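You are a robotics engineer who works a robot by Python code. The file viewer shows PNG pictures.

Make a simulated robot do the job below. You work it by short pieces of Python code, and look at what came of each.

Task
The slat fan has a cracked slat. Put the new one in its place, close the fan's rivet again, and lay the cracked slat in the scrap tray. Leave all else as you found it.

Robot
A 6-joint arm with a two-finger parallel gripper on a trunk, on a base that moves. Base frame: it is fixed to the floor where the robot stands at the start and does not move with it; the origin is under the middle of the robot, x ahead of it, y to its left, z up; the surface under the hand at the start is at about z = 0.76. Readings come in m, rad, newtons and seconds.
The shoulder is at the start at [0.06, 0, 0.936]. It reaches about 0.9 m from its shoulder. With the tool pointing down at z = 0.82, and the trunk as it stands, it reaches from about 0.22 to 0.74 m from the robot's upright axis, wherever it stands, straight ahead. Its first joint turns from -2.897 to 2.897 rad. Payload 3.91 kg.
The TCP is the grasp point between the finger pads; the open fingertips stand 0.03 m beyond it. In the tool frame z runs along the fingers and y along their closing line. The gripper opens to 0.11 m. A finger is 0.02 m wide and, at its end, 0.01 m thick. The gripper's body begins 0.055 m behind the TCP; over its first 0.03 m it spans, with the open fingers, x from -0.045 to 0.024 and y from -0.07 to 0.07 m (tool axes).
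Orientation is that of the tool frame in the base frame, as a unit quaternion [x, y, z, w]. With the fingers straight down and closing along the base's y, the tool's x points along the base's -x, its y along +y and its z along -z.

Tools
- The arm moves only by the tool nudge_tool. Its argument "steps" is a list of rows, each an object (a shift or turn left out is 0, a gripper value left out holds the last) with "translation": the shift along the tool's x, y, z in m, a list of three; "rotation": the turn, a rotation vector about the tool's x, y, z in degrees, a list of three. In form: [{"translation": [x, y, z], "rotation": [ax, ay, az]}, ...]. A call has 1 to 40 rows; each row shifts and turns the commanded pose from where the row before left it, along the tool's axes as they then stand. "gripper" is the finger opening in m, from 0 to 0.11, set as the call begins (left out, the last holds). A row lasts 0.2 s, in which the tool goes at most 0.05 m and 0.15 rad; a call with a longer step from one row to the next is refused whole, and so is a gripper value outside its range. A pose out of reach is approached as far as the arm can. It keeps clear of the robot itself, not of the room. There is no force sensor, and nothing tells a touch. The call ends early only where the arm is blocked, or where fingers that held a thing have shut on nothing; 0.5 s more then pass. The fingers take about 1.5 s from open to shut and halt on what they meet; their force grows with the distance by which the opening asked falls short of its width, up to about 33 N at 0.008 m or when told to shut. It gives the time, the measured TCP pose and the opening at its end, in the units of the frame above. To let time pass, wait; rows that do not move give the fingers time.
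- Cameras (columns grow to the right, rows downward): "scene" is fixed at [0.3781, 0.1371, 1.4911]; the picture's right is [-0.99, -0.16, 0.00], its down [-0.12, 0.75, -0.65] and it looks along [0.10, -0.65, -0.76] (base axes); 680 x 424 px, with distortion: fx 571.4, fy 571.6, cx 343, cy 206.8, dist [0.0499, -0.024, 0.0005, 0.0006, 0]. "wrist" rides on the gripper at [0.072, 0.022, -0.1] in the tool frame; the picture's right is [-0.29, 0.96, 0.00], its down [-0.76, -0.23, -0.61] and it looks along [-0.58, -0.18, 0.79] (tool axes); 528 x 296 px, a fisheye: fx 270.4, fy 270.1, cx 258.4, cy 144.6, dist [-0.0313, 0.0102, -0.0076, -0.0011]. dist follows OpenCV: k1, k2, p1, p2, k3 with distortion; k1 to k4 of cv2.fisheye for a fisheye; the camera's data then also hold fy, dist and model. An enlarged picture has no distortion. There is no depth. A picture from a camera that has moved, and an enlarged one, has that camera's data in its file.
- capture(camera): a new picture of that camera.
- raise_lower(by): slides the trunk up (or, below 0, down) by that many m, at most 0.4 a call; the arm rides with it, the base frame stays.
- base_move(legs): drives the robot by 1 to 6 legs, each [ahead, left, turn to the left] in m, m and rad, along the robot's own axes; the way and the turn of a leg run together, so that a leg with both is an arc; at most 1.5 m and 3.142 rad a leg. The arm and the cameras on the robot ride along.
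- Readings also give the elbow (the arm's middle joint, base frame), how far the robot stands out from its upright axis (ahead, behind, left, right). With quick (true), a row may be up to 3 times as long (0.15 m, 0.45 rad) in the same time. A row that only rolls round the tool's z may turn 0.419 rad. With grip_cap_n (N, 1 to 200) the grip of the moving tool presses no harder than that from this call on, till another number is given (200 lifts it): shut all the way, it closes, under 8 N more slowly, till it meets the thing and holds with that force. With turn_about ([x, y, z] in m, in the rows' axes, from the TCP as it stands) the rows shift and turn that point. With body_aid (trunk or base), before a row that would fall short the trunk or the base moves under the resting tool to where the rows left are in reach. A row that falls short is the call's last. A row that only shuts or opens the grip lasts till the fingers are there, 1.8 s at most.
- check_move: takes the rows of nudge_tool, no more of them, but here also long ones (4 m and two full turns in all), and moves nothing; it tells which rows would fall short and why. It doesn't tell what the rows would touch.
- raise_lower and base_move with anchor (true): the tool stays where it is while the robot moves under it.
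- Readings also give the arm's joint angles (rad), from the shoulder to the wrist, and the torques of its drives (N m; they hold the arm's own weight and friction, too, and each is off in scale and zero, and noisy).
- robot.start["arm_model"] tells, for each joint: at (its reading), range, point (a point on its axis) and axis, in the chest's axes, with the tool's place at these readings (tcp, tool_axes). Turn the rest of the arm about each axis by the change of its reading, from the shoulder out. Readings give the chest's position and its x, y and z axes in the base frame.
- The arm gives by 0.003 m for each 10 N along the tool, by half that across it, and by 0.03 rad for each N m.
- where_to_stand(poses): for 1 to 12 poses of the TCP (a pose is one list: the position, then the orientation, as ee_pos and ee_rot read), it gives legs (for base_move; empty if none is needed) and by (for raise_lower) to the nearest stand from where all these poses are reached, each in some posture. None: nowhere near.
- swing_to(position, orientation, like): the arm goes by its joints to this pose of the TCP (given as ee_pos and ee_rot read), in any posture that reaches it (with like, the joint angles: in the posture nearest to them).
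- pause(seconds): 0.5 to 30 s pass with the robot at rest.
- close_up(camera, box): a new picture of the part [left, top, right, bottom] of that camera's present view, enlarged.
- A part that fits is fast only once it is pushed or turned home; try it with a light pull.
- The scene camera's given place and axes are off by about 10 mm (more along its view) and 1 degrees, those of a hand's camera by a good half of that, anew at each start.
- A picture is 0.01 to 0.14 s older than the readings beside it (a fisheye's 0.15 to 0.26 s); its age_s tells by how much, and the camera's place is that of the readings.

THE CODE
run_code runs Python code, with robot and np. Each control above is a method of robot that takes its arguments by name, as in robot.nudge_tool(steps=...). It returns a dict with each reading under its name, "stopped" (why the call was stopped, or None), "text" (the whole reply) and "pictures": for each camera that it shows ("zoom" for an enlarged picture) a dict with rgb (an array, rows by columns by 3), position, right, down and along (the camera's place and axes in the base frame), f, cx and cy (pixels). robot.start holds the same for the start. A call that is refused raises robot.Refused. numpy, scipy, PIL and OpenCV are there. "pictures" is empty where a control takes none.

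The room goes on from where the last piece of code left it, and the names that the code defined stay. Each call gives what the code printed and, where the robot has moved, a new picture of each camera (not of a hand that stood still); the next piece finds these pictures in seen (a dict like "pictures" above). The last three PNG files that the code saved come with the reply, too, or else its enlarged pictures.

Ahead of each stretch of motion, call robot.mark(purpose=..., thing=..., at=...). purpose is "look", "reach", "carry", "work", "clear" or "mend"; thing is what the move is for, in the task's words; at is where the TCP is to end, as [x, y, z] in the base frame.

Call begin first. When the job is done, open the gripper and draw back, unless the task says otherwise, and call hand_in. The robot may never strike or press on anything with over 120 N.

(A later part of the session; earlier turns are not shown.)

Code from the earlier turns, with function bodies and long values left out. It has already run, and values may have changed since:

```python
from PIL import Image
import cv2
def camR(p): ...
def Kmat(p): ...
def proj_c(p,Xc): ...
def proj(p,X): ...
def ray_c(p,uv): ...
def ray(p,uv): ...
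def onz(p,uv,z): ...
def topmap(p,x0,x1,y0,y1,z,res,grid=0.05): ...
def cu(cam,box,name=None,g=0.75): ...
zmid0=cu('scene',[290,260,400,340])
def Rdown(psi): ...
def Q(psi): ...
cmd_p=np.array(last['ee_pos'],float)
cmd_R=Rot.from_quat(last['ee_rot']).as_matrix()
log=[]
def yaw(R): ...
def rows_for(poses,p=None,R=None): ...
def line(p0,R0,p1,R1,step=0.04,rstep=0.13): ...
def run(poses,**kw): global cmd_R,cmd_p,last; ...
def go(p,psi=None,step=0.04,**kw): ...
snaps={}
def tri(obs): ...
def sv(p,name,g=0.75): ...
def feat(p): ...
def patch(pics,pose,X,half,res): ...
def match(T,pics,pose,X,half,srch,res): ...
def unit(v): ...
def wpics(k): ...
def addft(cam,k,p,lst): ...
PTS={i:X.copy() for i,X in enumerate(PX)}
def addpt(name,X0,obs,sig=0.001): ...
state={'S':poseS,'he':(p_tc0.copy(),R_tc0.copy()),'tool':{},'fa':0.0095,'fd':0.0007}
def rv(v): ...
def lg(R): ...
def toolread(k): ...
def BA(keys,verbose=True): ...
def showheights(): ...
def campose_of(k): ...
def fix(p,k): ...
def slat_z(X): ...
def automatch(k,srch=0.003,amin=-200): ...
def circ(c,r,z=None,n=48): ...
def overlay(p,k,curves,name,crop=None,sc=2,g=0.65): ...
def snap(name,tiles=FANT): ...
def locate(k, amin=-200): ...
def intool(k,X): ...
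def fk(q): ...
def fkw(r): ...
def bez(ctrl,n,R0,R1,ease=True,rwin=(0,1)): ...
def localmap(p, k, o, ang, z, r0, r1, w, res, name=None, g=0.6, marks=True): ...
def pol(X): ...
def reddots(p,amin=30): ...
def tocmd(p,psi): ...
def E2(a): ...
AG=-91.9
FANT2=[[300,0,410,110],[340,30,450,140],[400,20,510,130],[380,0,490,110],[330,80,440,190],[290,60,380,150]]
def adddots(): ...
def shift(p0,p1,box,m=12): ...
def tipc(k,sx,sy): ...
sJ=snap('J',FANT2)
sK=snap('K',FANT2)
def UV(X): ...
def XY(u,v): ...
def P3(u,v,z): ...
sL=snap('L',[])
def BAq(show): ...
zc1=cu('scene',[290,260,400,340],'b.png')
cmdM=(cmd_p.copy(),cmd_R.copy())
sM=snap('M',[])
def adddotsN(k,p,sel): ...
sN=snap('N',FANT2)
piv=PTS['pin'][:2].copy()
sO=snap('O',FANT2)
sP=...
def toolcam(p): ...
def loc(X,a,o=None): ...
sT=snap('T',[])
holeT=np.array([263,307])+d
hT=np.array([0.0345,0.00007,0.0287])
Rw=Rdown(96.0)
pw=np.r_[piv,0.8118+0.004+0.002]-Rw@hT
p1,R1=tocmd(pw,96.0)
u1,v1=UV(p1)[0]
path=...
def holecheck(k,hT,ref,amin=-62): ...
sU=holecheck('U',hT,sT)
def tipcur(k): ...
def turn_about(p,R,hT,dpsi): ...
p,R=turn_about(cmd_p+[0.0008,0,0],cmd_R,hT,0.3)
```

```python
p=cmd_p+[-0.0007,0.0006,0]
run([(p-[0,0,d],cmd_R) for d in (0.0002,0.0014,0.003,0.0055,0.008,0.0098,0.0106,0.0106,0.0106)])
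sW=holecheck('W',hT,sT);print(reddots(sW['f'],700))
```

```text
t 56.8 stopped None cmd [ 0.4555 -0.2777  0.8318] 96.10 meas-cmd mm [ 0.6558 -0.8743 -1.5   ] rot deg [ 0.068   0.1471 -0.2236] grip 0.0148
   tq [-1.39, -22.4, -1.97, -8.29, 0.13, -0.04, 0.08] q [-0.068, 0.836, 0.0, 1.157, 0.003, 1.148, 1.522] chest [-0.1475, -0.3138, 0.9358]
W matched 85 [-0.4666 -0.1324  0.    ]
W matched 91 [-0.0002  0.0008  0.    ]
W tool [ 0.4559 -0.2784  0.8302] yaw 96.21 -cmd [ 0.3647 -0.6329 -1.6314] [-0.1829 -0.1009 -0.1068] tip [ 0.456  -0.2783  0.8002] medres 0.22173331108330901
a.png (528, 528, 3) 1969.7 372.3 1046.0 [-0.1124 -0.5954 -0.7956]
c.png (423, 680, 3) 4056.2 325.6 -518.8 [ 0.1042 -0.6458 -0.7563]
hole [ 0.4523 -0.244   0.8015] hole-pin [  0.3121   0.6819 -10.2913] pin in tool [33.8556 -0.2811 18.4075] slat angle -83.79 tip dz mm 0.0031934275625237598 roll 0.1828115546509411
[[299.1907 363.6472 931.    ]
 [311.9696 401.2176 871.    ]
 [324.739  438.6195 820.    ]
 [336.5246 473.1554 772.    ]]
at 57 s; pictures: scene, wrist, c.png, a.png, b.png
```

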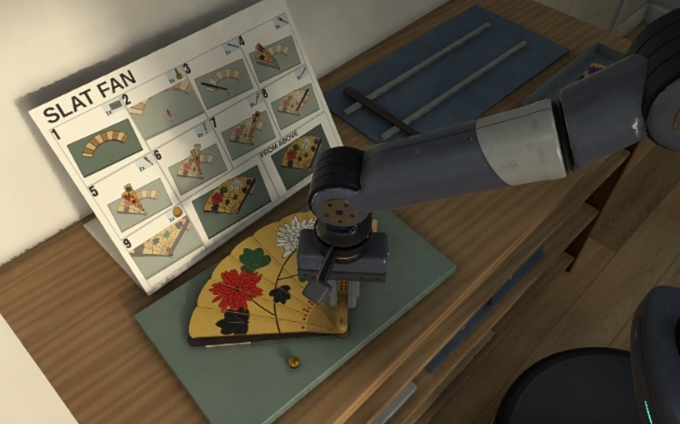

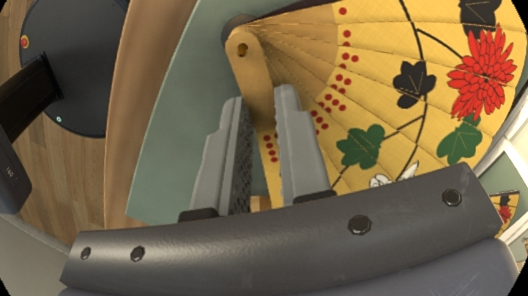

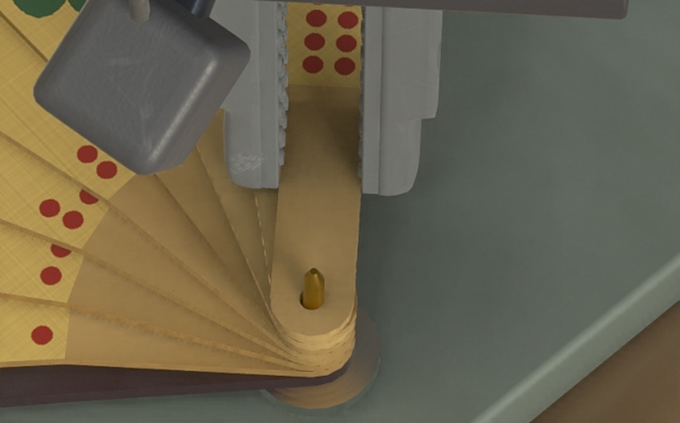

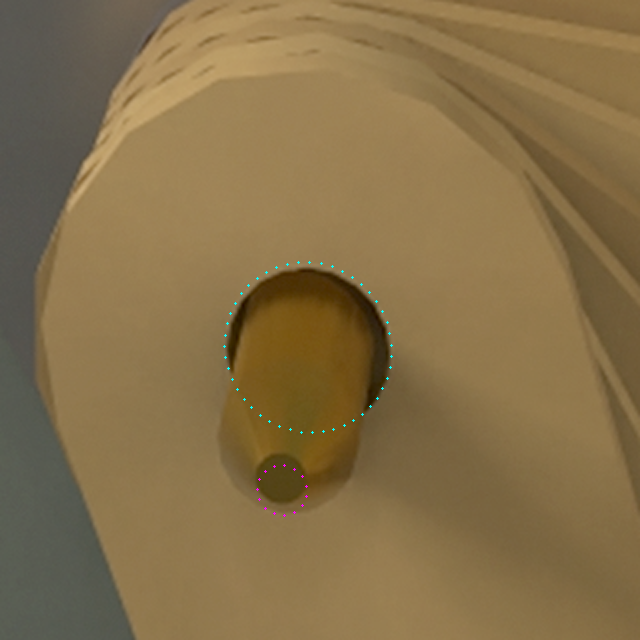

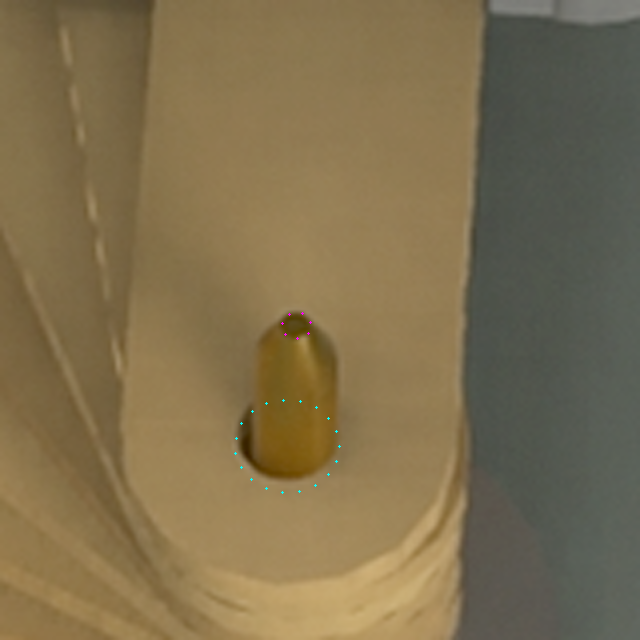

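```python
p,R=turn_about(cmd_p+[-0.0003,-0.0002,0],cmd_R,hT,-0.52)
run([(p,R)]*3)
sX=holecheck('X',hT,sT);print(reddots(sX['f'],700))
sX['far']=cu('wrist',[235,160,295,220],'a.png')
def dotsS(p,z=0.8013):
    d=reddots(p,100);P=onz(fix(p,'S'),d[:,:2],z);L=loc(P,-84.4);return L[(abs(L[:,1])<6)&(L[:,0]>45)&(L[:,0]<75)]
print(dotsS(sX['scf']),dotsS(zmid0),dotsS(zc1),sep='\n')
```

```text
t 57.5 stopped None cmd [ 0.4549 -0.278   0.8318] 95.58 meas-cmd mm [ 2.2678 -1.5431  1.2   ] rot deg [ 0.154   0.0697 -0.3348] grip 0.0148
   tq [-1.62, -21.91, -2.07, -8.64, -0.01, -0.01, 0.18] q [-0.068, 0.836, 0.0, 1.155, 0.003, 1.152, 1.529] chest [-0.1475, -0.3138, 0.9358]
X matched 91 [ 1.5936 -0.2606  0.    ]
X matched 94 [ 0.0054 -0.005   0.    ]
X tool [ 0.4559 -0.279   0.8313] yaw 95.73 -cmd [ 0.964  -1.0517 -0.4549] [-0.1094 -0.117  -0.149 ] tip [ 0.456  -0.279   0.8013] medres 0.23304638107499168
a.png (528, 528, 3) 1969.7 372.3 1046.0 [-0.1171 -0.5942 -0.7958]
c.png (423, 680, 3) 4056.2 325.6 -518.8 [ 0.1042 -0.6458 -0.7563]
hole [ 0.4526 -0.2447  0.8026] hole-pin [ 0.5498  0.0487 -9.1246] pin in tool [34.5037 -0.4645 19.5743] slat angle -84.27 tip dz mm 0.05229489613779919 roll 0.1093144681125652
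[[299.0628 363.8344 915.    ]
 [312.0172 401.2328 872.    ]
 [324.7302 438.6035 821.    ]
 [336.5479 473.1572 773.    ]]
a.png (528, 528, 3) 1969.7 213.5 -77.4 [-0.1171 -0.5942 -0.7958]
[[65.3245  4.1109]
 [65.3335 -2.3051]
 [60.0803  3.9893]
 [59.9056 -2.4401]]
[[69.3297  3.1955]
 [63.9031  3.3023]
 [58.3     3.3988]
 [52.9466  3.7124]]
[[69.9054  2.8451]
 [69.8817 -3.5699]
 [64.4702  2.812 ]
 [64.4663 -3.5378]
 [58.9049  2.8448]
 [58.859  -3.5744]
 [53.4851  2.853 ]
 [53.4509 -3.5602]]
at 58 s; pictures: scene, wrist, c.png, b.png, a.png
```

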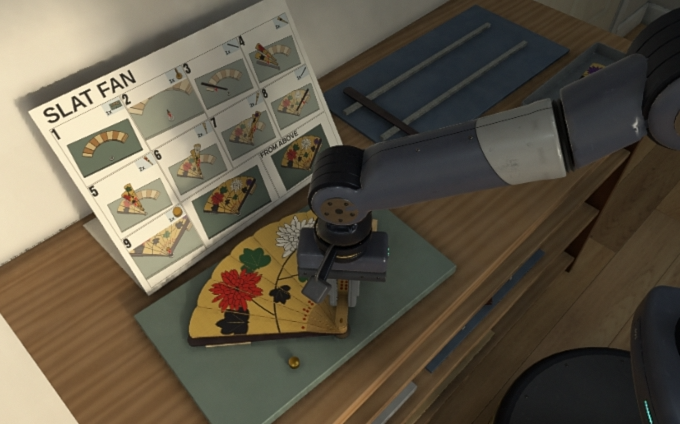

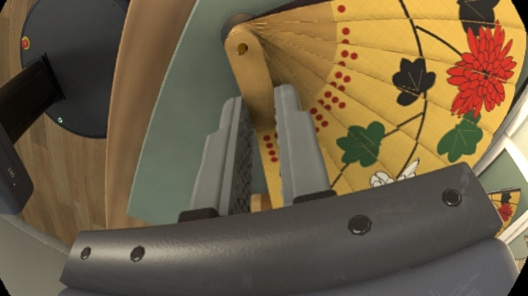

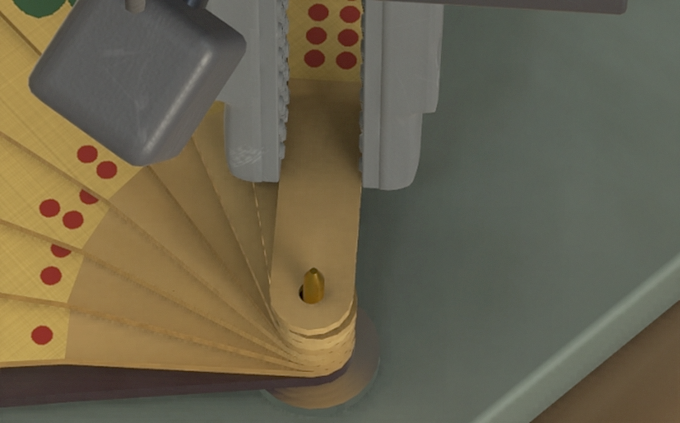

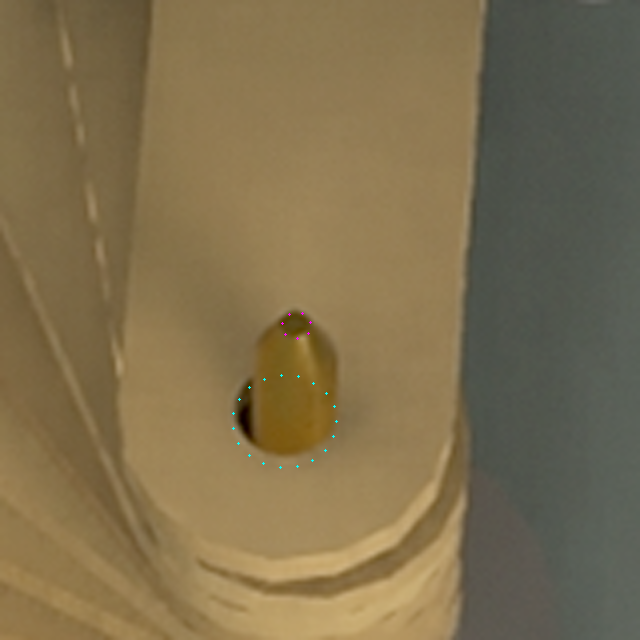

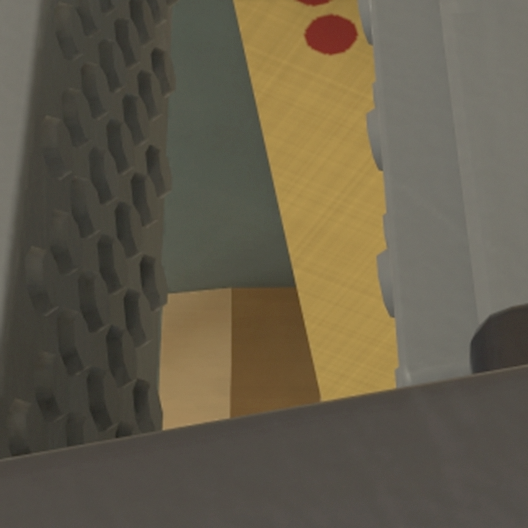

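```python
p=cmd_p+[-0.0001,0,-0.0007]
run([(p,cmd_R)]*3)
sY=holecheck('Y',hT,sT)
pY,RY=state['tool']['Y'];hY=pY+RY@hT;far=pY+RY@(hT-[0.185,0,0]);print(loc(far,-84.4))
if hY[2]<0.8022 and -0.2<loc(far,-84.4)[0,1]<1.6:
    robot.mark(purpose='clear',thing='new slat',at=(cmd_p+[0,0,0.03]).tolist())
    run([(cmd_p,cmd_R)],gripper=0.0235)
    sZ=snap('Z',FANT2);locate('Z',-62)
    sZ['f']=cu('wrist',[210,70,310,170],'a.png');sZ['far']=cu('wrist',[235,160,295,220],'b.png');sZ['scf']=cu('scene',[300,280,390,340],'c.png')
    print(dotsS(sZ['scf']))
```

```text
t 58.2 stopped None cmd [ 0.4548 -0.278   0.8311] 95.58 meas-cmd mm [ 2.3678 -1.5431  1.9   ] rot deg [ 0.154   0.0697 -0.3348] grip 0.0148
   tq [-1.61, -21.7, -2.16, -8.04, 0.02, 0.09, 0.12] q [-0.068, 0.836, 0.0, 1.155, 0.003, 1.152, 1.529] chest [-0.1476, -0.3138, 0.9358]
Y matched 90 [ 1.5928 -0.2553  0.    ]
Y matched 94 [ 0.0055 -0.0039  0.    ]
Y tool [ 0.4559 -0.279   0.8314] yaw 95.73 -cmd [ 1.0646 -1.0564  0.253 ] [-0.1065 -0.1163 -0.1526] tip [ 0.456  -0.279   0.8014] medres 0.23353126132763063
a.png (528, 528, 3) 1969.7 372.3 1046.0 [-0.1171 -0.5942 -0.7958]
c.png (423, 680, 3) 4056.2 325.6 -518.8 [ 0.1042 -0.6458 -0.7563]
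hole [ 0.4526 -0.2447  0.8026] hole-pin [ 0.5467  0.044  -9.1163] pin in tool [34.5082 -0.4615 19.5827] slat angle -84.27 tip dz mm 0.05008629349379237 roll 0.10646699651836655
[[185.009    0.9761]]
at 58 s; pictures: scene, wrist, c.png, a.png, b.png
```

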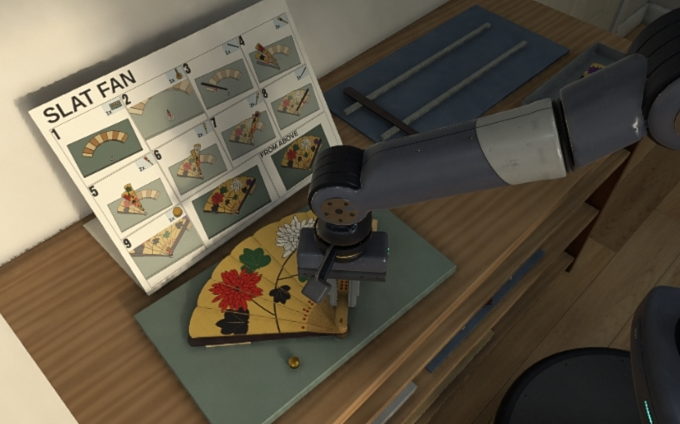

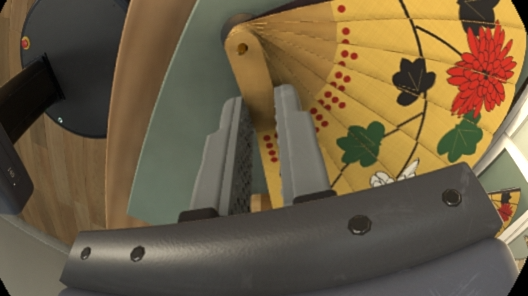

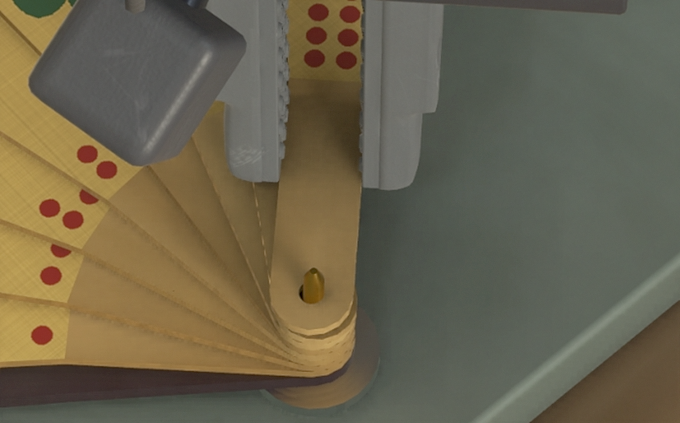

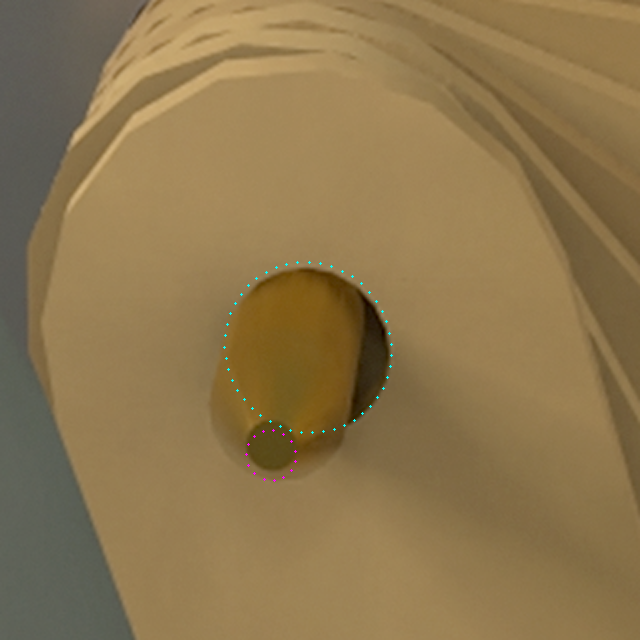

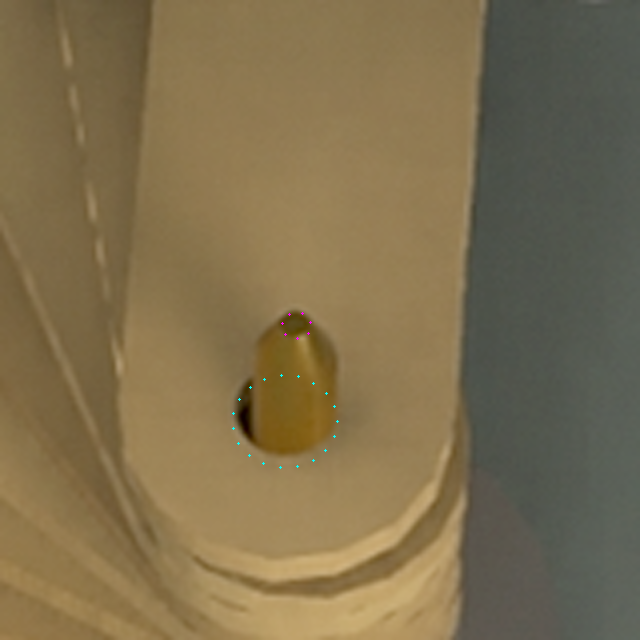

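```python
robot.mark(purpose='clear',thing='new slat',at=(cmd_p+[0,0,0.03]).tolist())
run([(cmd_p,cmd_R)],gripper=0.026)
sZ=snap('Z',FANT2);locate('Z',-62)
sZ['f']=cu('wrist',[210,70,310,170],'a.png');sZ['far']=cu('wrist',[235,160,295,220],'b.png');sZ['scf']=cu('scene',[300,280,390,340],'c.png')
print(dotsS(sZ['scf']))
```

```text
t 58.8 stopped None cmd [ 0.4548 -0.278   0.8311] 95.58 meas-cmd mm [ 1.2678 -1.3431  2.3   ] rot deg [ 0.231   0.1545 -0.3347] grip 0.0261
   tq [-1.31, -22.01, -1.36, -7.99, 0.09, 0.09, 0.14] q [-0.068, 0.834, 0.0, 1.157, 0.003, 1.152, 1.531] chest [-0.1475, -0.3138, 0.9358]
Z matched 90 [ 2.3411 -0.9373  0.    ]
Z matched 90 [ 0.0045 -0.0044  0.    ]
Z tool [ 0.4549 -0.279   0.8306] yaw 95.73 -cmd [ 0.02   -1.0436 -0.5391] [-0.0347 -0.1032 -0.1541] tip [ 0.4549 -0.279   0.8006] medres 0.23215608099412305
a.png (528, 528, 3) 1370.7 254.9 395.4 [-0.1201 -0.5945 -0.7951]
b.png (528, 528, 3) 1969.7 213.5 -77.4 [-0.1201 -0.5945 -0.7951]
c.png (423, 680, 3) 4056.2 325.6 -518.8 [ 0.1042 -0.6458 -0.7563]
[[64.5365  3.5129]
 [64.5761 -2.8816]
 [58.9428  3.5974]
 [59.1262 -2.8319]
 [53.5207  3.5563]]
at 59 s; pictures: scene, wrist, a.png, b.png, c.png
```

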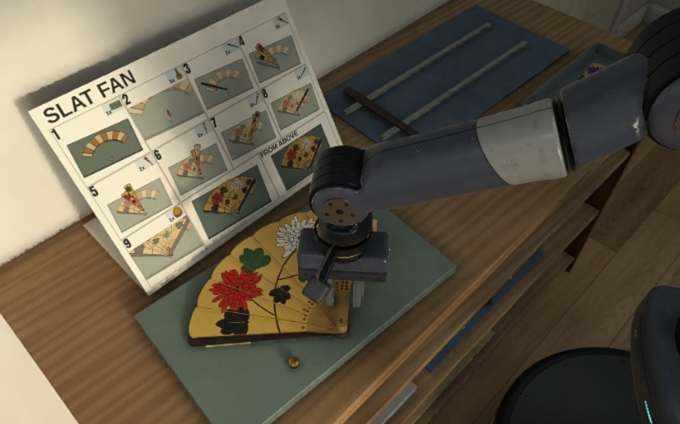

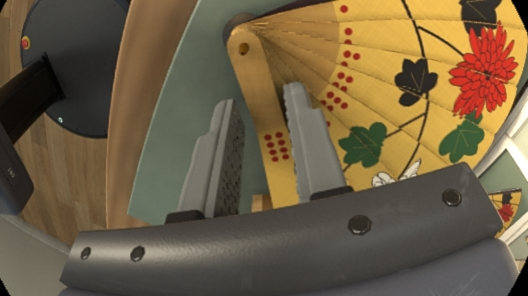

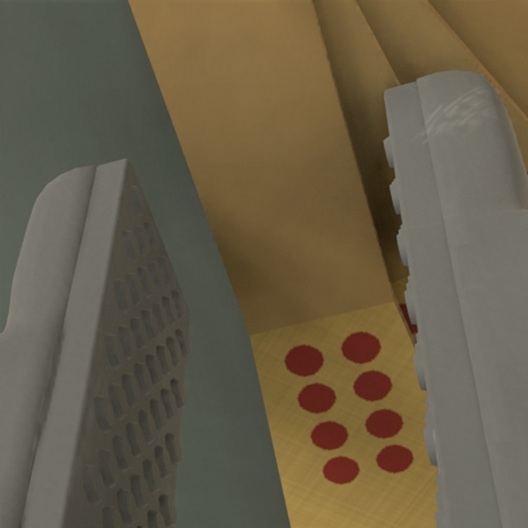

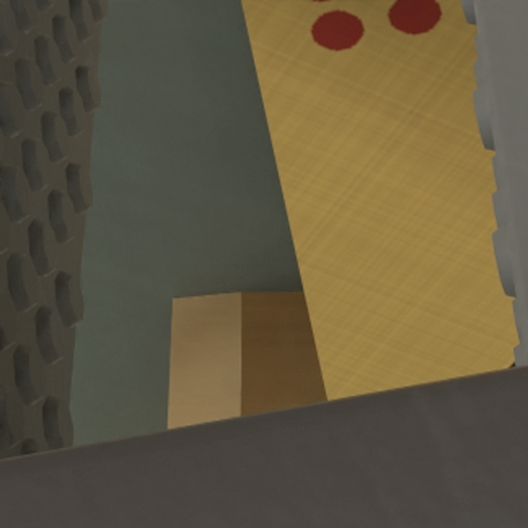

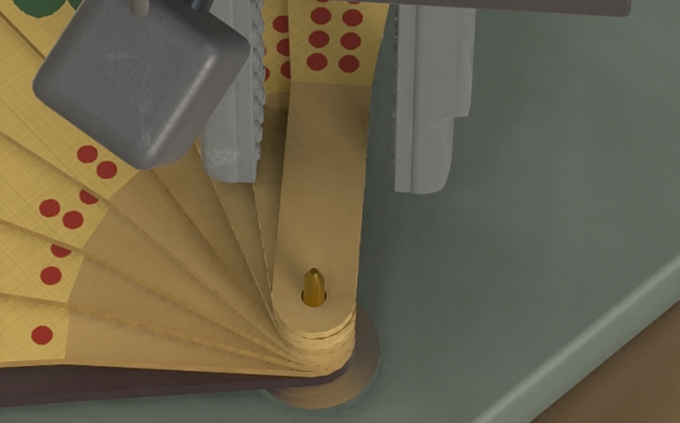

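```python
pg2=cmdM[0]+[0,0,0.0003];Rg2=cmdM[1]
robot.mark(purpose='reach',thing='top guard of the fan',at=pg2.tolist())
path=bez([cmd_p,cmd_p+[0,0,0.045],cmd_p+[0,0,0.06],pg2+[0,0.03,0.08],pg2+[0,0,0.06],pg2+[0,0,0.004]],14,cmd_R,Rg2,rwin=(0.08,0.9))+[(pg2+[0,0,0.001],Rg2)]+[(pg2,Rg2)]*3
print(np.array([p for p,_ in path]))
run(path,gripper=0.026)
s1=snap('G1',[])
s1['pin']=cu('wrist',[215,15,275,75],'a.png')
s1['f']=cu('wrist',[210,70,310,170])
s1['slat']=cu('wrist',[280,70,380,170])
s1['sc']=cu('scene',[335,70,445,145],'b.png')
zn0=cu('scene',[290,195,400,275],'c.png');zn1=cu('scene',[290,260,400,340])
print(dotsS(zn1))
```

```text
[[ 0.4547 -0.2788  0.8442]
 [ 0.4527 -0.2918  0.8611]
 [ 0.4485 -0.3195  0.8707]
 [ 0.4432 -0.3543  0.8759]
 [ 0.4373 -0.3939  0.8786]
 [ 0.4309 -0.4366  0.8795]
 [ 0.4244 -0.4807  0.8787]
 [ 0.418  -0.5248  0.8764]
 [ 0.4119 -0.5673  0.8723]
 [ 0.4065 -0.6066  0.8661]
 [ 0.4019 -0.6407  0.8568]
 [ 0.3987 -0.6662  0.8425]
 [ 0.3976 -0.6769  0.8236]
 [ 0.3975 -0.678   0.8105]
 [ 0.3975 -0.678   0.8075]
 [ 0.3975 -0.678   0.8065]
 [ 0.3975 -0.678   0.8065]
 [ 0.3975 -0.678   0.8065]]
t 62.5 stopped None cmd [ 0.3975 -0.678   0.8065] 143.17 meas-cmd mm [-1.734  -2.0522 -0.2   ] rot deg [ 0.0213 -0.0037 -0.0008] grip 0.0261
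   tq [-1.7, -25.28, -2.06, -8.79, 0.07, 0.08, 0.18] q [0.642, 1.035, 0.0, 0.862, 0.002, 1.244, -0.005] chest [-0.1462, -0.314, 0.936]
a.png (528, 528, 3) 1969.7 372.3 1046.0 [ 0.3605 -0.4885 -0.7946]
b.png (423, 680, 3) 3234.3 74.6 772.0 [ 0.1042 -0.6458 -0.7563]
c.png (423, 680, 3) 3028.6 329.5 62.4 [ 0.1042 -0.6458 -0.7563]
[[69.9211  3.4624]
 [69.9699 -2.9002]
 [64.5419  3.4818]
 [64.5673 -2.9149]
 [58.9494  3.4397]
 [58.9428 -2.9635]
 [53.5249  3.4213]
 [53.5493 -2.9627]]
at 63 s; pictures: scene, wrist, a.png, b.png, c.png
```

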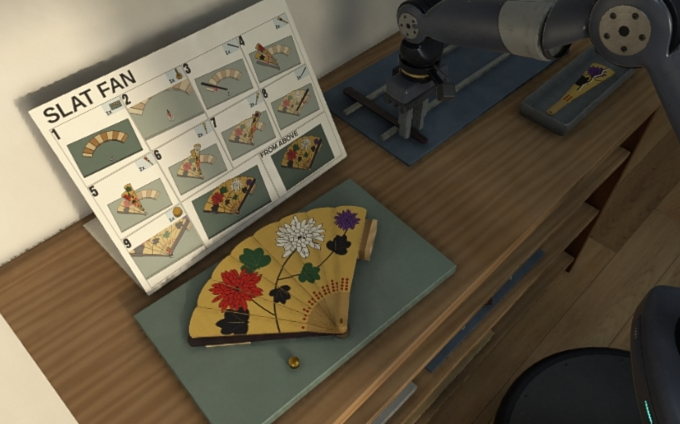

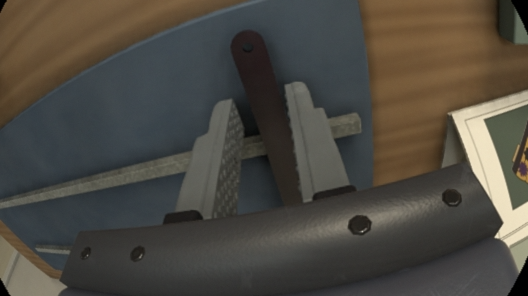

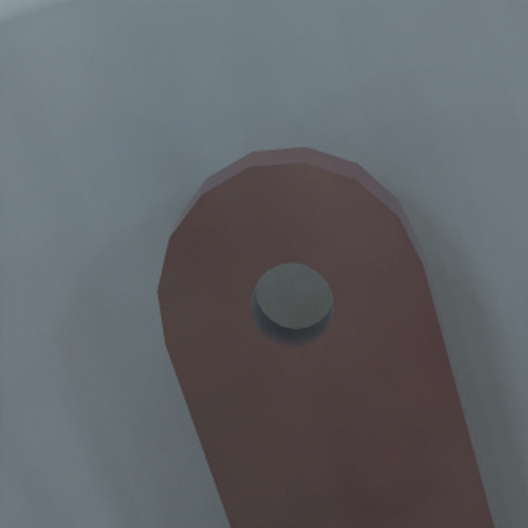

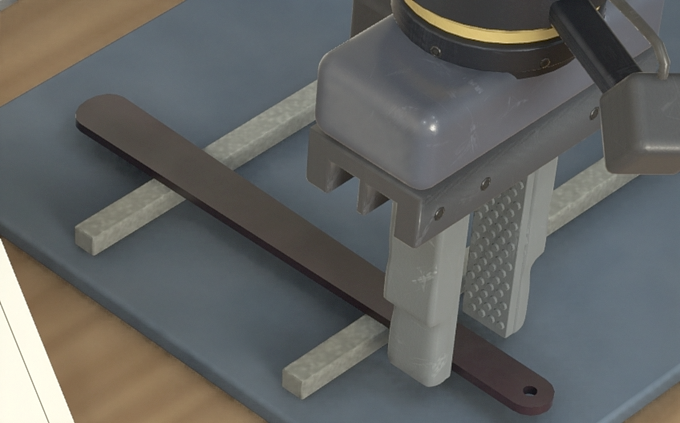

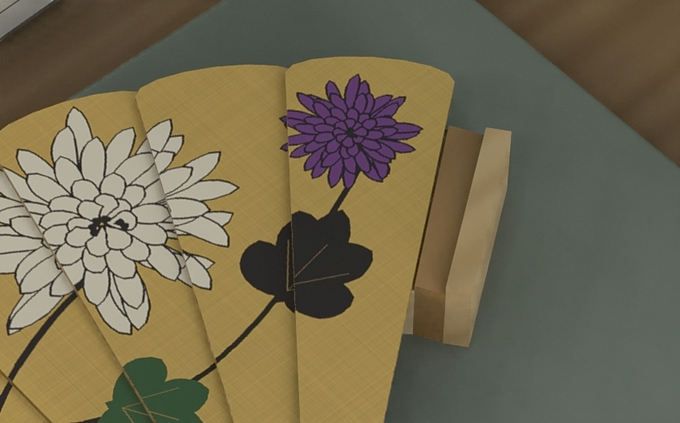

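```python
def depth_from_scene(R,pw,uvw,ps,uv_hole,uv_tip,grip,sy=-1,Xnear=None):
    # hole on its wrist ray; offset to a fingertip corner as seen by the scene camera
    q=fix(ps,'S');T=onz(q,uv_tip,Xnear)[0];p=T-R@np.array([state['fa'],sy*(grip/2+state['fd']),0.03])
    out=[]
    for z in np.arange(0.022,0.033,0.0001):
        h=onz(toolcam(pw),uvw,z)[0];out.append((np.linalg.norm(proj(q,p+R@h)[0]-uv_hole),*h))
    return np.array(min(out))*[1,1000,1000,1000]
print('L',depth_from_scene(state['tool']['L'][1],sL['pin'],[244,283],sL['sc'],[507.5,320],[472,280],0.015,Xnear=0.802))
print('M',depth_from_scene(state['tool']['M'][1],sM['pin'],[246.5,307.5],sM['sc'],[530.5,390.5],[499,344],0.0258,Xnear=0.774))
dG=depth_from_scene(toolread('G1')[1],s1['pin'],[292.5,304.5],s1['sc'],[530.5,390.5],[504,338.5],0.0261,Xnear=0.775);print('G1',dG)
def outline(p,uv,z): return onz(toolcam(p),uv,z)
for p,uv in[(sK['pin'],[[108,268],[377,243]]),(sM['pin'],[[109,292],[379,267]]),(s1['pin'],[[157,290],[425,267]])]:
    P=outline(p,uv,0.0272);print(np.linalg.norm(P[0]-P[1])*1000)
sv(s1['f'],'a.png')
im=cv2.resize(s1['sc']['rgb'][300:423,380:580],None,fx=5,fy=5,interpolation=cv2.INTER_CUBIC);Image.fromarray((255*(im/255.)**0.55).astype(np.uint8)).save('b.png')
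```

```text
L [ 1.292  35.637  -0.2411 29.5   ]
M [ 0.9235 35.3907  0.1094 25.3   ]
G1 [ 1.9055 34.5802  2.6312 26.1   ]
15.835123368607158
16.00939466682786
15.844834471716265
at 63 s; pictures: a.png, b.png
```

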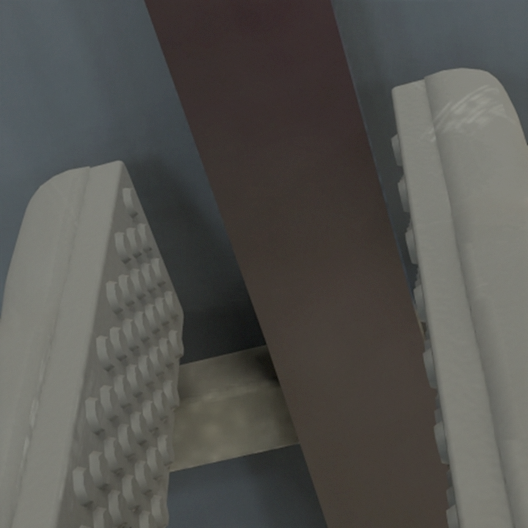

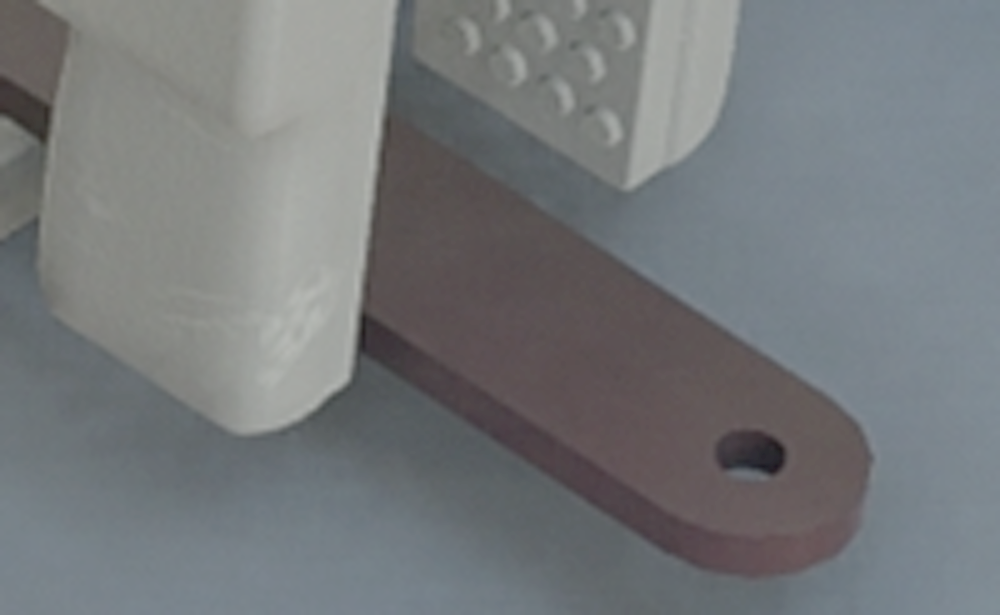

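```python
p=cmd_p+0.0022*cmd_R[:,1]+[0,0,0.0006]
run([(p,cmd_R)])
run([(p,cmd_R)],gripper=0.0)
s2=snap('G2',[])
s2['pin']=cu('wrist',[215,15,275,75],'a.png')
s2['f']=cu('wrist',[210,70,310,170],'b.png')
s2['sc']=cu('scene',[385,110,445,150],'c.png',0.55)
```

```text
t 63.3 stopped None cmd [ 0.3989 -0.6763  0.8071] 143.17 meas-cmd mm [ 0.0471 -2.113  -0.105 ] rot deg [ 0.0213 -0.0037 -0.0008] grip 0.0261
   tq [-1.31, -25.23, -2.22, -7.91, 0.09, 0.03, 0.15] q [0.639, 1.037, 0.0, 0.855, 0.002, 1.25, -0.002] chest [-0.1462, -0.3139, 0.936]
t 64.1 stopped None cmd [ 0.3989 -0.6763  0.8071] 143.17 meas-cmd mm [ 0.1471 -2.313   0.195 ] rot deg [ 0.0575  0.105  -0.0006] grip 0.015
   tq [-1.73, -24.59, -1.69, -8.83, 0.07, 0.14, 0.1] q [0.639, 1.037, 0.0, 0.852, 0.002, 1.253, -0.002] chest [-0.1462, -0.314, 0.936]
a.png (528, 528, 3) 1969.7 372.3 1046.0 [ 0.3592 -0.4876 -0.7957]
b.png (528, 528, 3) 1370.7 254.9 395.4 [ 0.3592 -0.4876 -0.7957]
c.png (423, 680, 3) 6063.5 -422.5 1025.0 [ 0.1042 -0.6458 -0.7563]
at 64 s; pictures: scene, wrist, a.png, b.png, c.png
```

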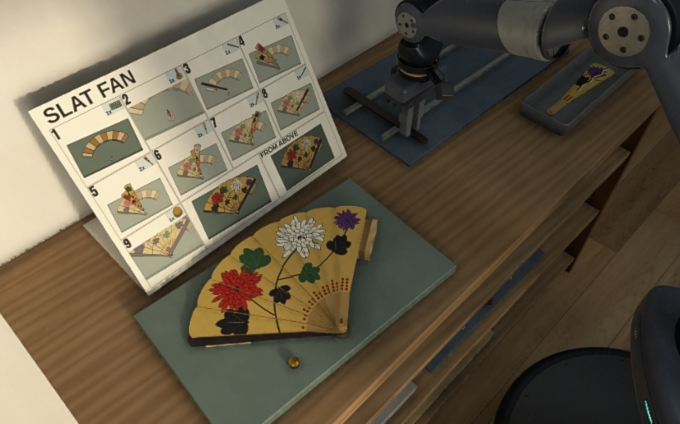

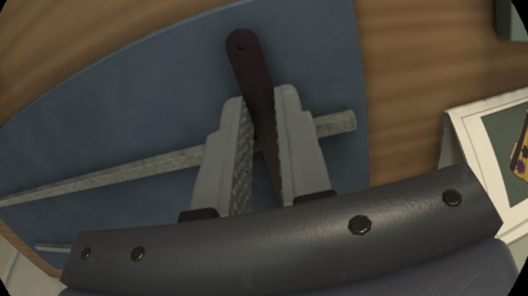

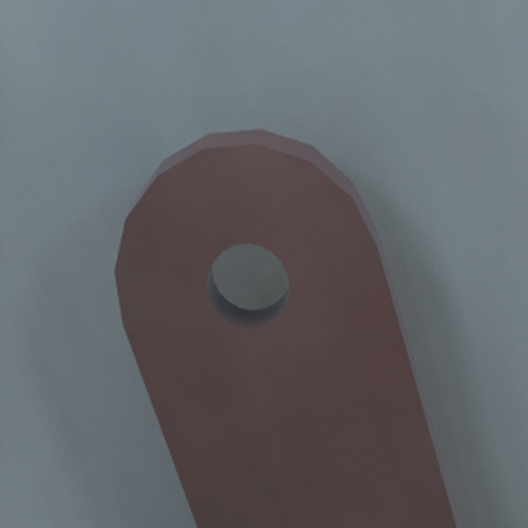

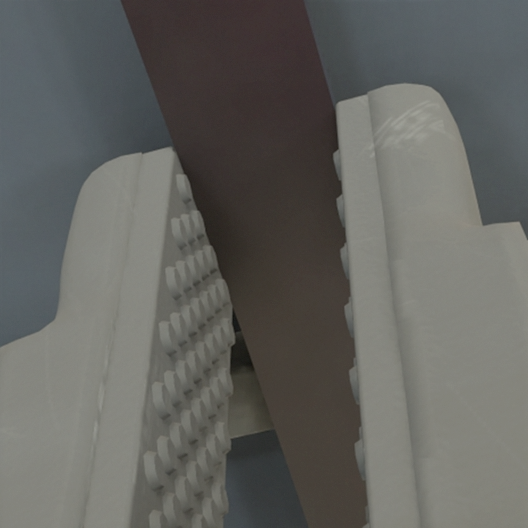

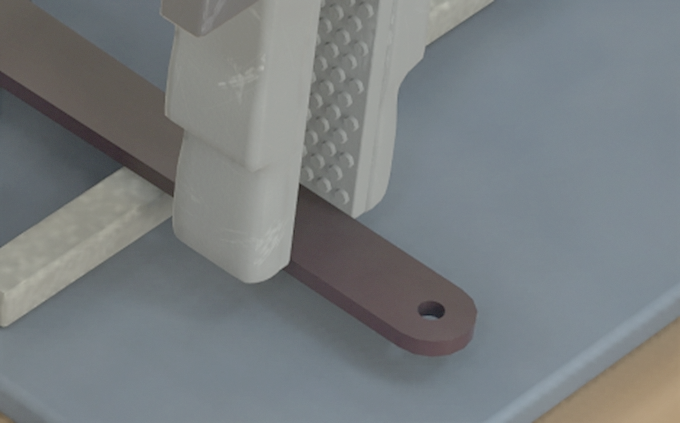

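```python
def hole_y(p,uv,y):
    q=toolcam(p);d=ray(q,uv)[0];return q['position']+d*(y-q['position'][1])/d[1]
print(hole_y(sK['pin'],[244,283],0.00008)*1000,hole_y(sT['pin'],holeT,0.00008)*1000,hole_y(sP['pin'],[250.5,290.5],0.00008)*1000)
hG=hole_y(s2['pin'],[248.5,285.5],0.00008);print(hG*1000)
for p,uv in[(sJ['f'],[[117,0],[304,527],[302,0]]),(s2['f'],[[121,0],[309,527],[303,0]])]:
    print([hole_y(p,u,y)*1000 for u,y in zip(uv,[-0.0079,-0.0085,0.0081])])
```

```text
[36.1817  0.08   27.4447] [34.516   0.08   28.6507] [35.2623  0.08   28.9416]
[35.6101  0.08   28.7991]
[array([26.1964, -7.9   , 27.2744]), array([-40.3739,  -8.5   ,  26.6792]), array([21.6595,  8.1   , 27.0582])]
[array([25.5469, -7.9   , 28.8437]), array([-42.8437,  -8.5   ,  29.2055]), array([21.257 ,  8.1   , 28.0306])]
at 64 s; pictures: none, as the robot has not moved
```

```python
hG=np.array([0.03566,0.0001,0.0286])
OFF=np.array([0.0002,-0.0011,-0.0013]);ROFF=rv(np.radians([-0.1,-0.1,-0.1]))
PSG=AG+180+0.45
pw=np.r_[piv,0.8118+0.004+0.003]-Rdown(PSG)@hG
p1,R1=tocmd(pw,PSG)
robot.mark(purpose='carry',thing='top guard of the fan',at=[float(p1[0]),float(p1[1]),0.834])
run([(cmd_p+[0,0,d],cmd_R) for d in(0.005,0.015,0.025)])
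a=cu('wrist',[215,15,275,75]);d,sc=shift(s2['pin'],a,[100,120,400,400],20);print(d,sc)
if np.linalg.norm(d)<2.5:
    u1,v1=UV(p1)[0]
    path=bez([cmd_p,cmd_p+[0,0,0.04],P3(0.62,-0.31,0.89),P3(0.53,-0.22,0.89),P3(u1,v1-0.02,0.885),p1+[0,0,0.04],p1+[0,0,0.004]],15,cmd_R,R1,rwin=(0.03,0.75))+[(p1+[0,0,0.001],R1)]+[(p1,R1)]*3
    assert all(not(UV(p-0.176*R[:,0])[0][0]>0.735 and UV(p-0.176*R[:,0])[0][1]>-0.235) for p,R in path)
    run(path)
    s3=holecheck('G3',hG,s2)
    p,R=state['tool']['G3'];print('far',loc(p+R@(hG-[0.185,0,0]),AG))
```

```text
t 65.1 stopped None cmd [ 0.3989 -0.6763  0.8321] 143.17 meas-cmd mm [ 1.3471 -3.313   0.895 ] rot deg [ 0.0575  0.105  -0.0006] grip 0.015
   tq [-1.41, -24.93, -2.34, -8.39, 0.02, 0.19, 0.14] q [0.637, 1.007, 0.0, 0.833, 0.002, 1.304, 0.0] chest [-0.1462, -0.3139, 0.936]
[-0.0195 -0.3096] 0.94801855
t 69.0 stopped None cmd [ 0.4508 -0.2793  0.8487] 88.45 meas-cmd mm [-0.9253 -2.6282  1.    ] rot deg [ 0.1441 -0.0224 -0.1732] grip 0.015
   tq [-1.2, -22.03, -2.03, -8.2, 0.04, 0.12, 0.12] q [-0.066, 0.801, 0.0, 1.164, 0.002, 1.178, 1.655] chest [-0.1469, -0.3128, 0.9355]
G3 matched 103 [ 0.9056 -1.0409  0.    ]
G3 matched 107 [ 0.0021 -0.0083  0.    ]
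G3 tool [ 0.4503 -0.2804  0.8471] yaw 88.53 -cmd [-0.5555 -1.1525 -1.6046] [-0.1375 -0.3058 -0.0761] tip [ 0.4503 -0.2805  0.8171] medres 0.2968811044479214
a.png (528, 528, 3) 1969.7 372.3 1046.0 [-0.1943 -0.5755 -0.7944]
c.png (423, 680, 3) 4056.2 325.6 -518.8 [ 0.1042 -0.6458 -0.7563]
hole [ 0.4513 -0.2449  0.8184] hole-pin [-0.7247 -0.1564  6.6079] pin in tool [35.8587  0.8161 35.2077] slat angle -91.47 tip dz mm 0.6286570244359645 roll 0.03734209516468995
far [[185.174    0.6569]]
at 69 s; pictures: scene, wrist, c.png, a.png, b.png
```

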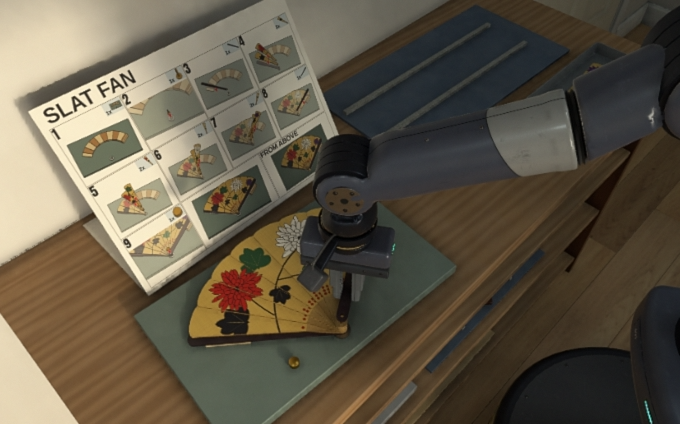

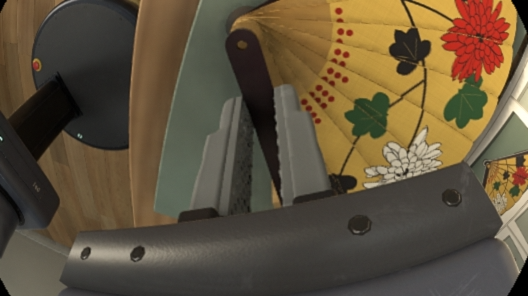

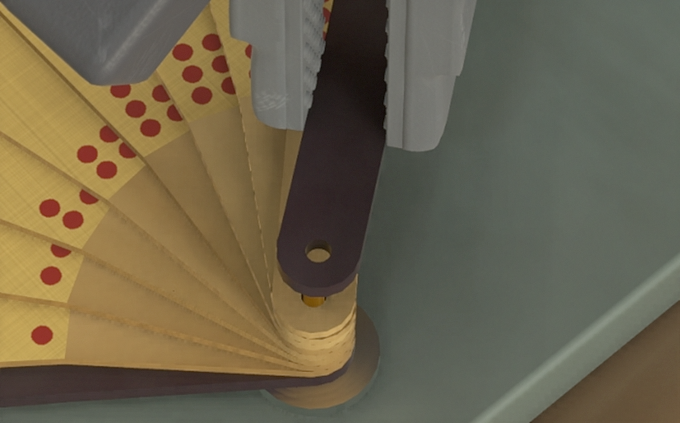

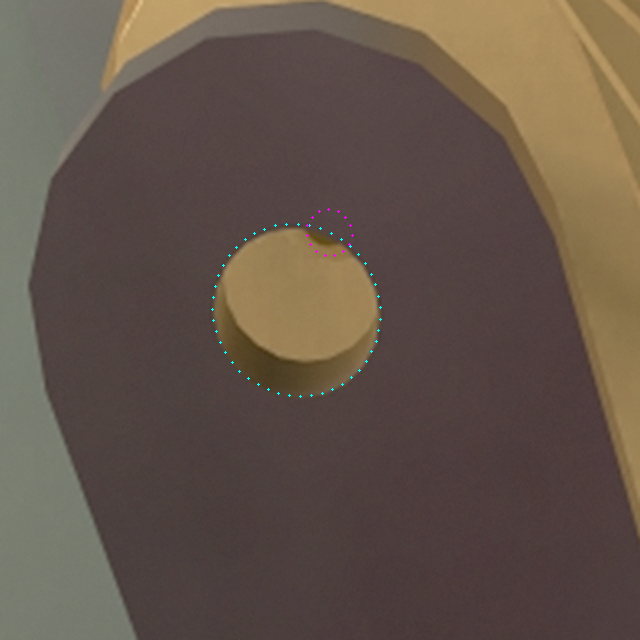

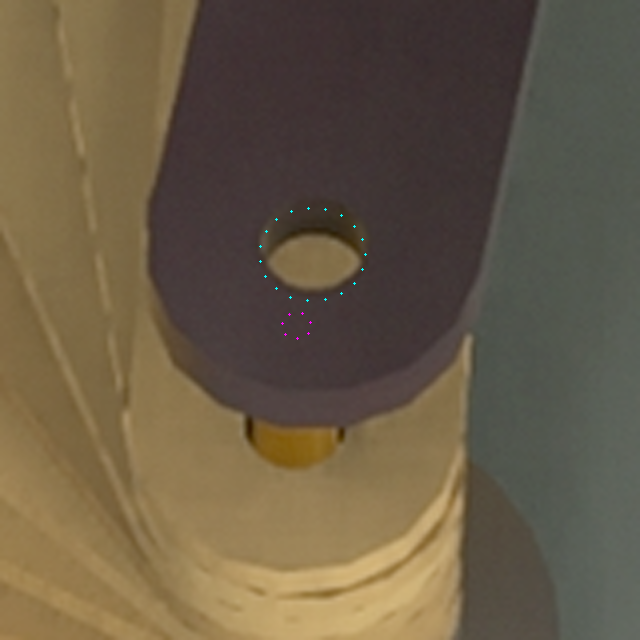

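```python
p,R=turn_about(cmd_p+[0.0005,0.0003,0],cmd_R,hG,0.05)
run([(p-[0,0,d],R) for d in (0.0015,0.004,0.0053,0.0053,0.0053)])
s4=holecheck('G4',hG,s2)
p,R=state['tool']['G4'];print('far',loc(p+R@(hG-[0.185,0,0]),AG))
```

```text
t 70.1 stopped None cmd [ 0.4514 -0.279   0.8434] 88.50 meas-cmd mm [ 0.9436 -0.3274 -0.5   ] rot deg [ 0.2239 -0.1043 -0.1231] grip 0.015
   tq [-1.94, -21.8, -1.91, -8.18, 0.13, 0.09, 0.16] q [-0.068, 0.808, 0.0, 1.168, 0.002, 1.168, 1.658] chest [-0.1468, -0.3128, 0.9355]
G4 matched 98 [ 1.7647 -0.3329  0.    ]
G4 matched 101 [ 0.0044 -0.0107  0.    ]
G4 tool [ 0.4506 -0.2789  0.8419] yaw 88.51 -cmd [-0.756   0.0924 -1.4543] [-0.1511 -0.3078 -0.0087] tip [ 0.4506 -0.279   0.8119] medres 0.2836281738127777
a.png (528, 528, 3) 1969.7 372.3 1046.0 [-0.1926 -0.5765 -0.7941]
c.png (423, 680, 3) 4056.2 325.6 -518.8 [ 0.1042 -0.6458 -0.7563]
hole [ 0.4517 -0.2433  0.8132] hole-pin [-0.3764  1.3861  1.457 ] pin in tool [34.2894  0.511  30.0623] slat angle -91.49 tip dz mm 0.6349083194590299 roll 0.0510092769367064
far [[183.6212   0.8976]]
at 70 s; pictures: scene, wrist, c.png, a.png, b.png
```

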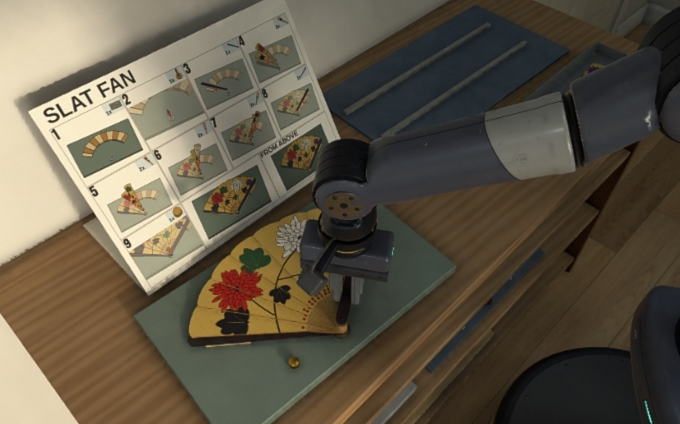

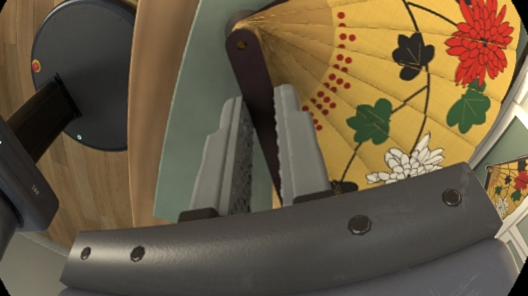

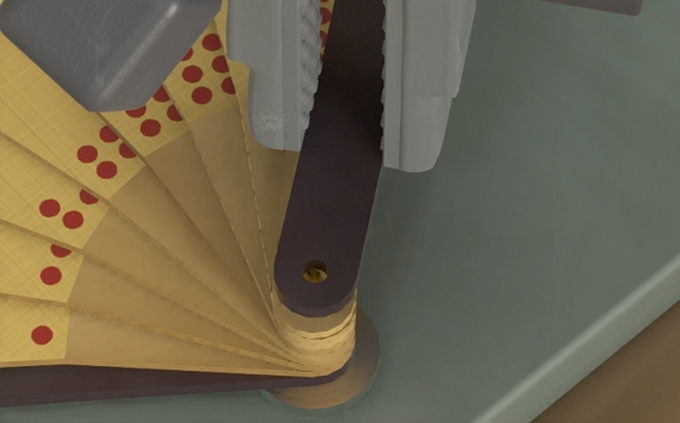

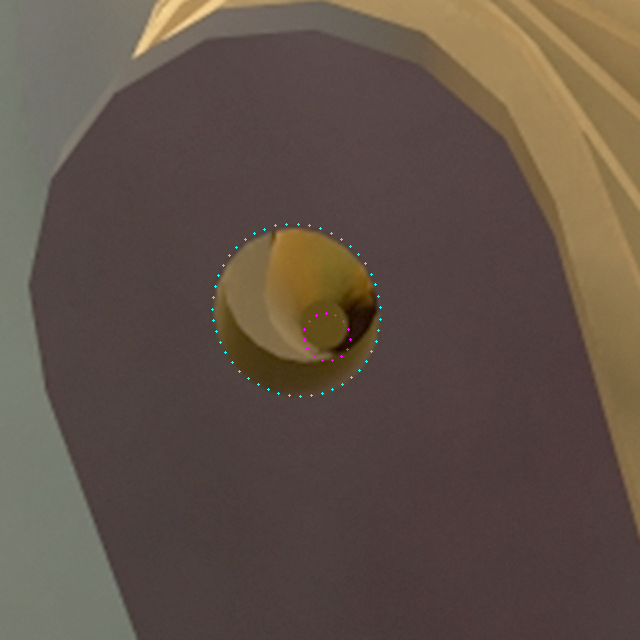

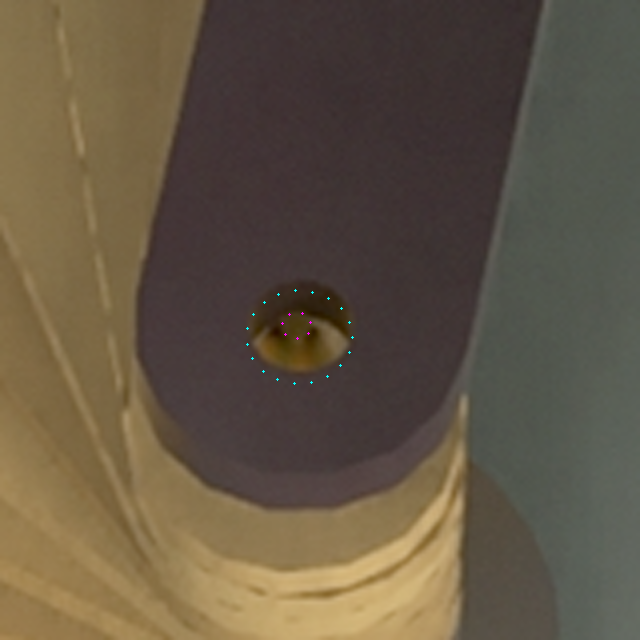

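```python
p=cmd_p+[0.0,-0.0006,0]
run([(p-[0,0,d],cmd_R) for d in (0.0002,0.0014,0.003,0.0055,0.0075,0.0086,0.0086,0.0086)])
s5=holecheck('G5',hG,s2)
p,R=state['tool']['G5'];print('far',loc(p+R@(hG-[0.185,0,0]),AG))
print(shift(s3['pin'],s5['pin'],[100,120,400,220],20))
s5['far']=cu('wrist',[235,160,295,220],'b.png')
```

```text
t 71.8 stopped None cmd [ 0.4514 -0.2796  0.8348] 88.50 meas-cmd mm [ 0.6436 -1.3274 -0.5   ] rot deg [ 0.2241 -0.1042 -0.0411] grip 0.015
   tq [-1.47, -21.56, -2.04, -8.0, 0.09, -0.01, 0.13] q [-0.068, 0.822, 0.0, 1.175, 0.0, 1.147, 1.656] chest [-0.1469, -0.3128, 0.9355]
G5 matched 87 [ 0.8679 -1.0044  0.    ]
G5 matched 90 [ 0.0019 -0.0039  0.    ]
G5 tool [ 0.4512 -0.2802  0.8331] yaw 88.50 -cmd [-0.1943 -0.5982 -1.7034] [ 0.1355 -0.1637  0.0043] tip [ 0.451  -0.2802  0.8031] medres 0.1772847078870127
a.png (528, 528, 3) 1969.7 372.3 1046.0 [-0.1946 -0.5778 -0.7927]
c.png (423, 680, 3) 4056.2 325.6 -518.8 [ 0.1042 -0.6458 -0.7563]
hole [ 0.4521 -0.2446  0.8045] hole-pin [ 0.052   0.1712 -7.3029] pin in tool [35.4794  0.0224 21.2976] slat angle -91.50 tip dz mm 0.1948466659482055 roll -0.23557456190159773
far [[184.8226   1.3252]]
(array([ 0.0728, -0.871 ]), np.float32(0.94037694))
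b.png (528, 528, 3) 1969.7 213.5 -77.4 [-0.1946 -0.5778 -0.7927]
at 72 s; pictures: scene, wrist, c.png, a.png, b.png
```

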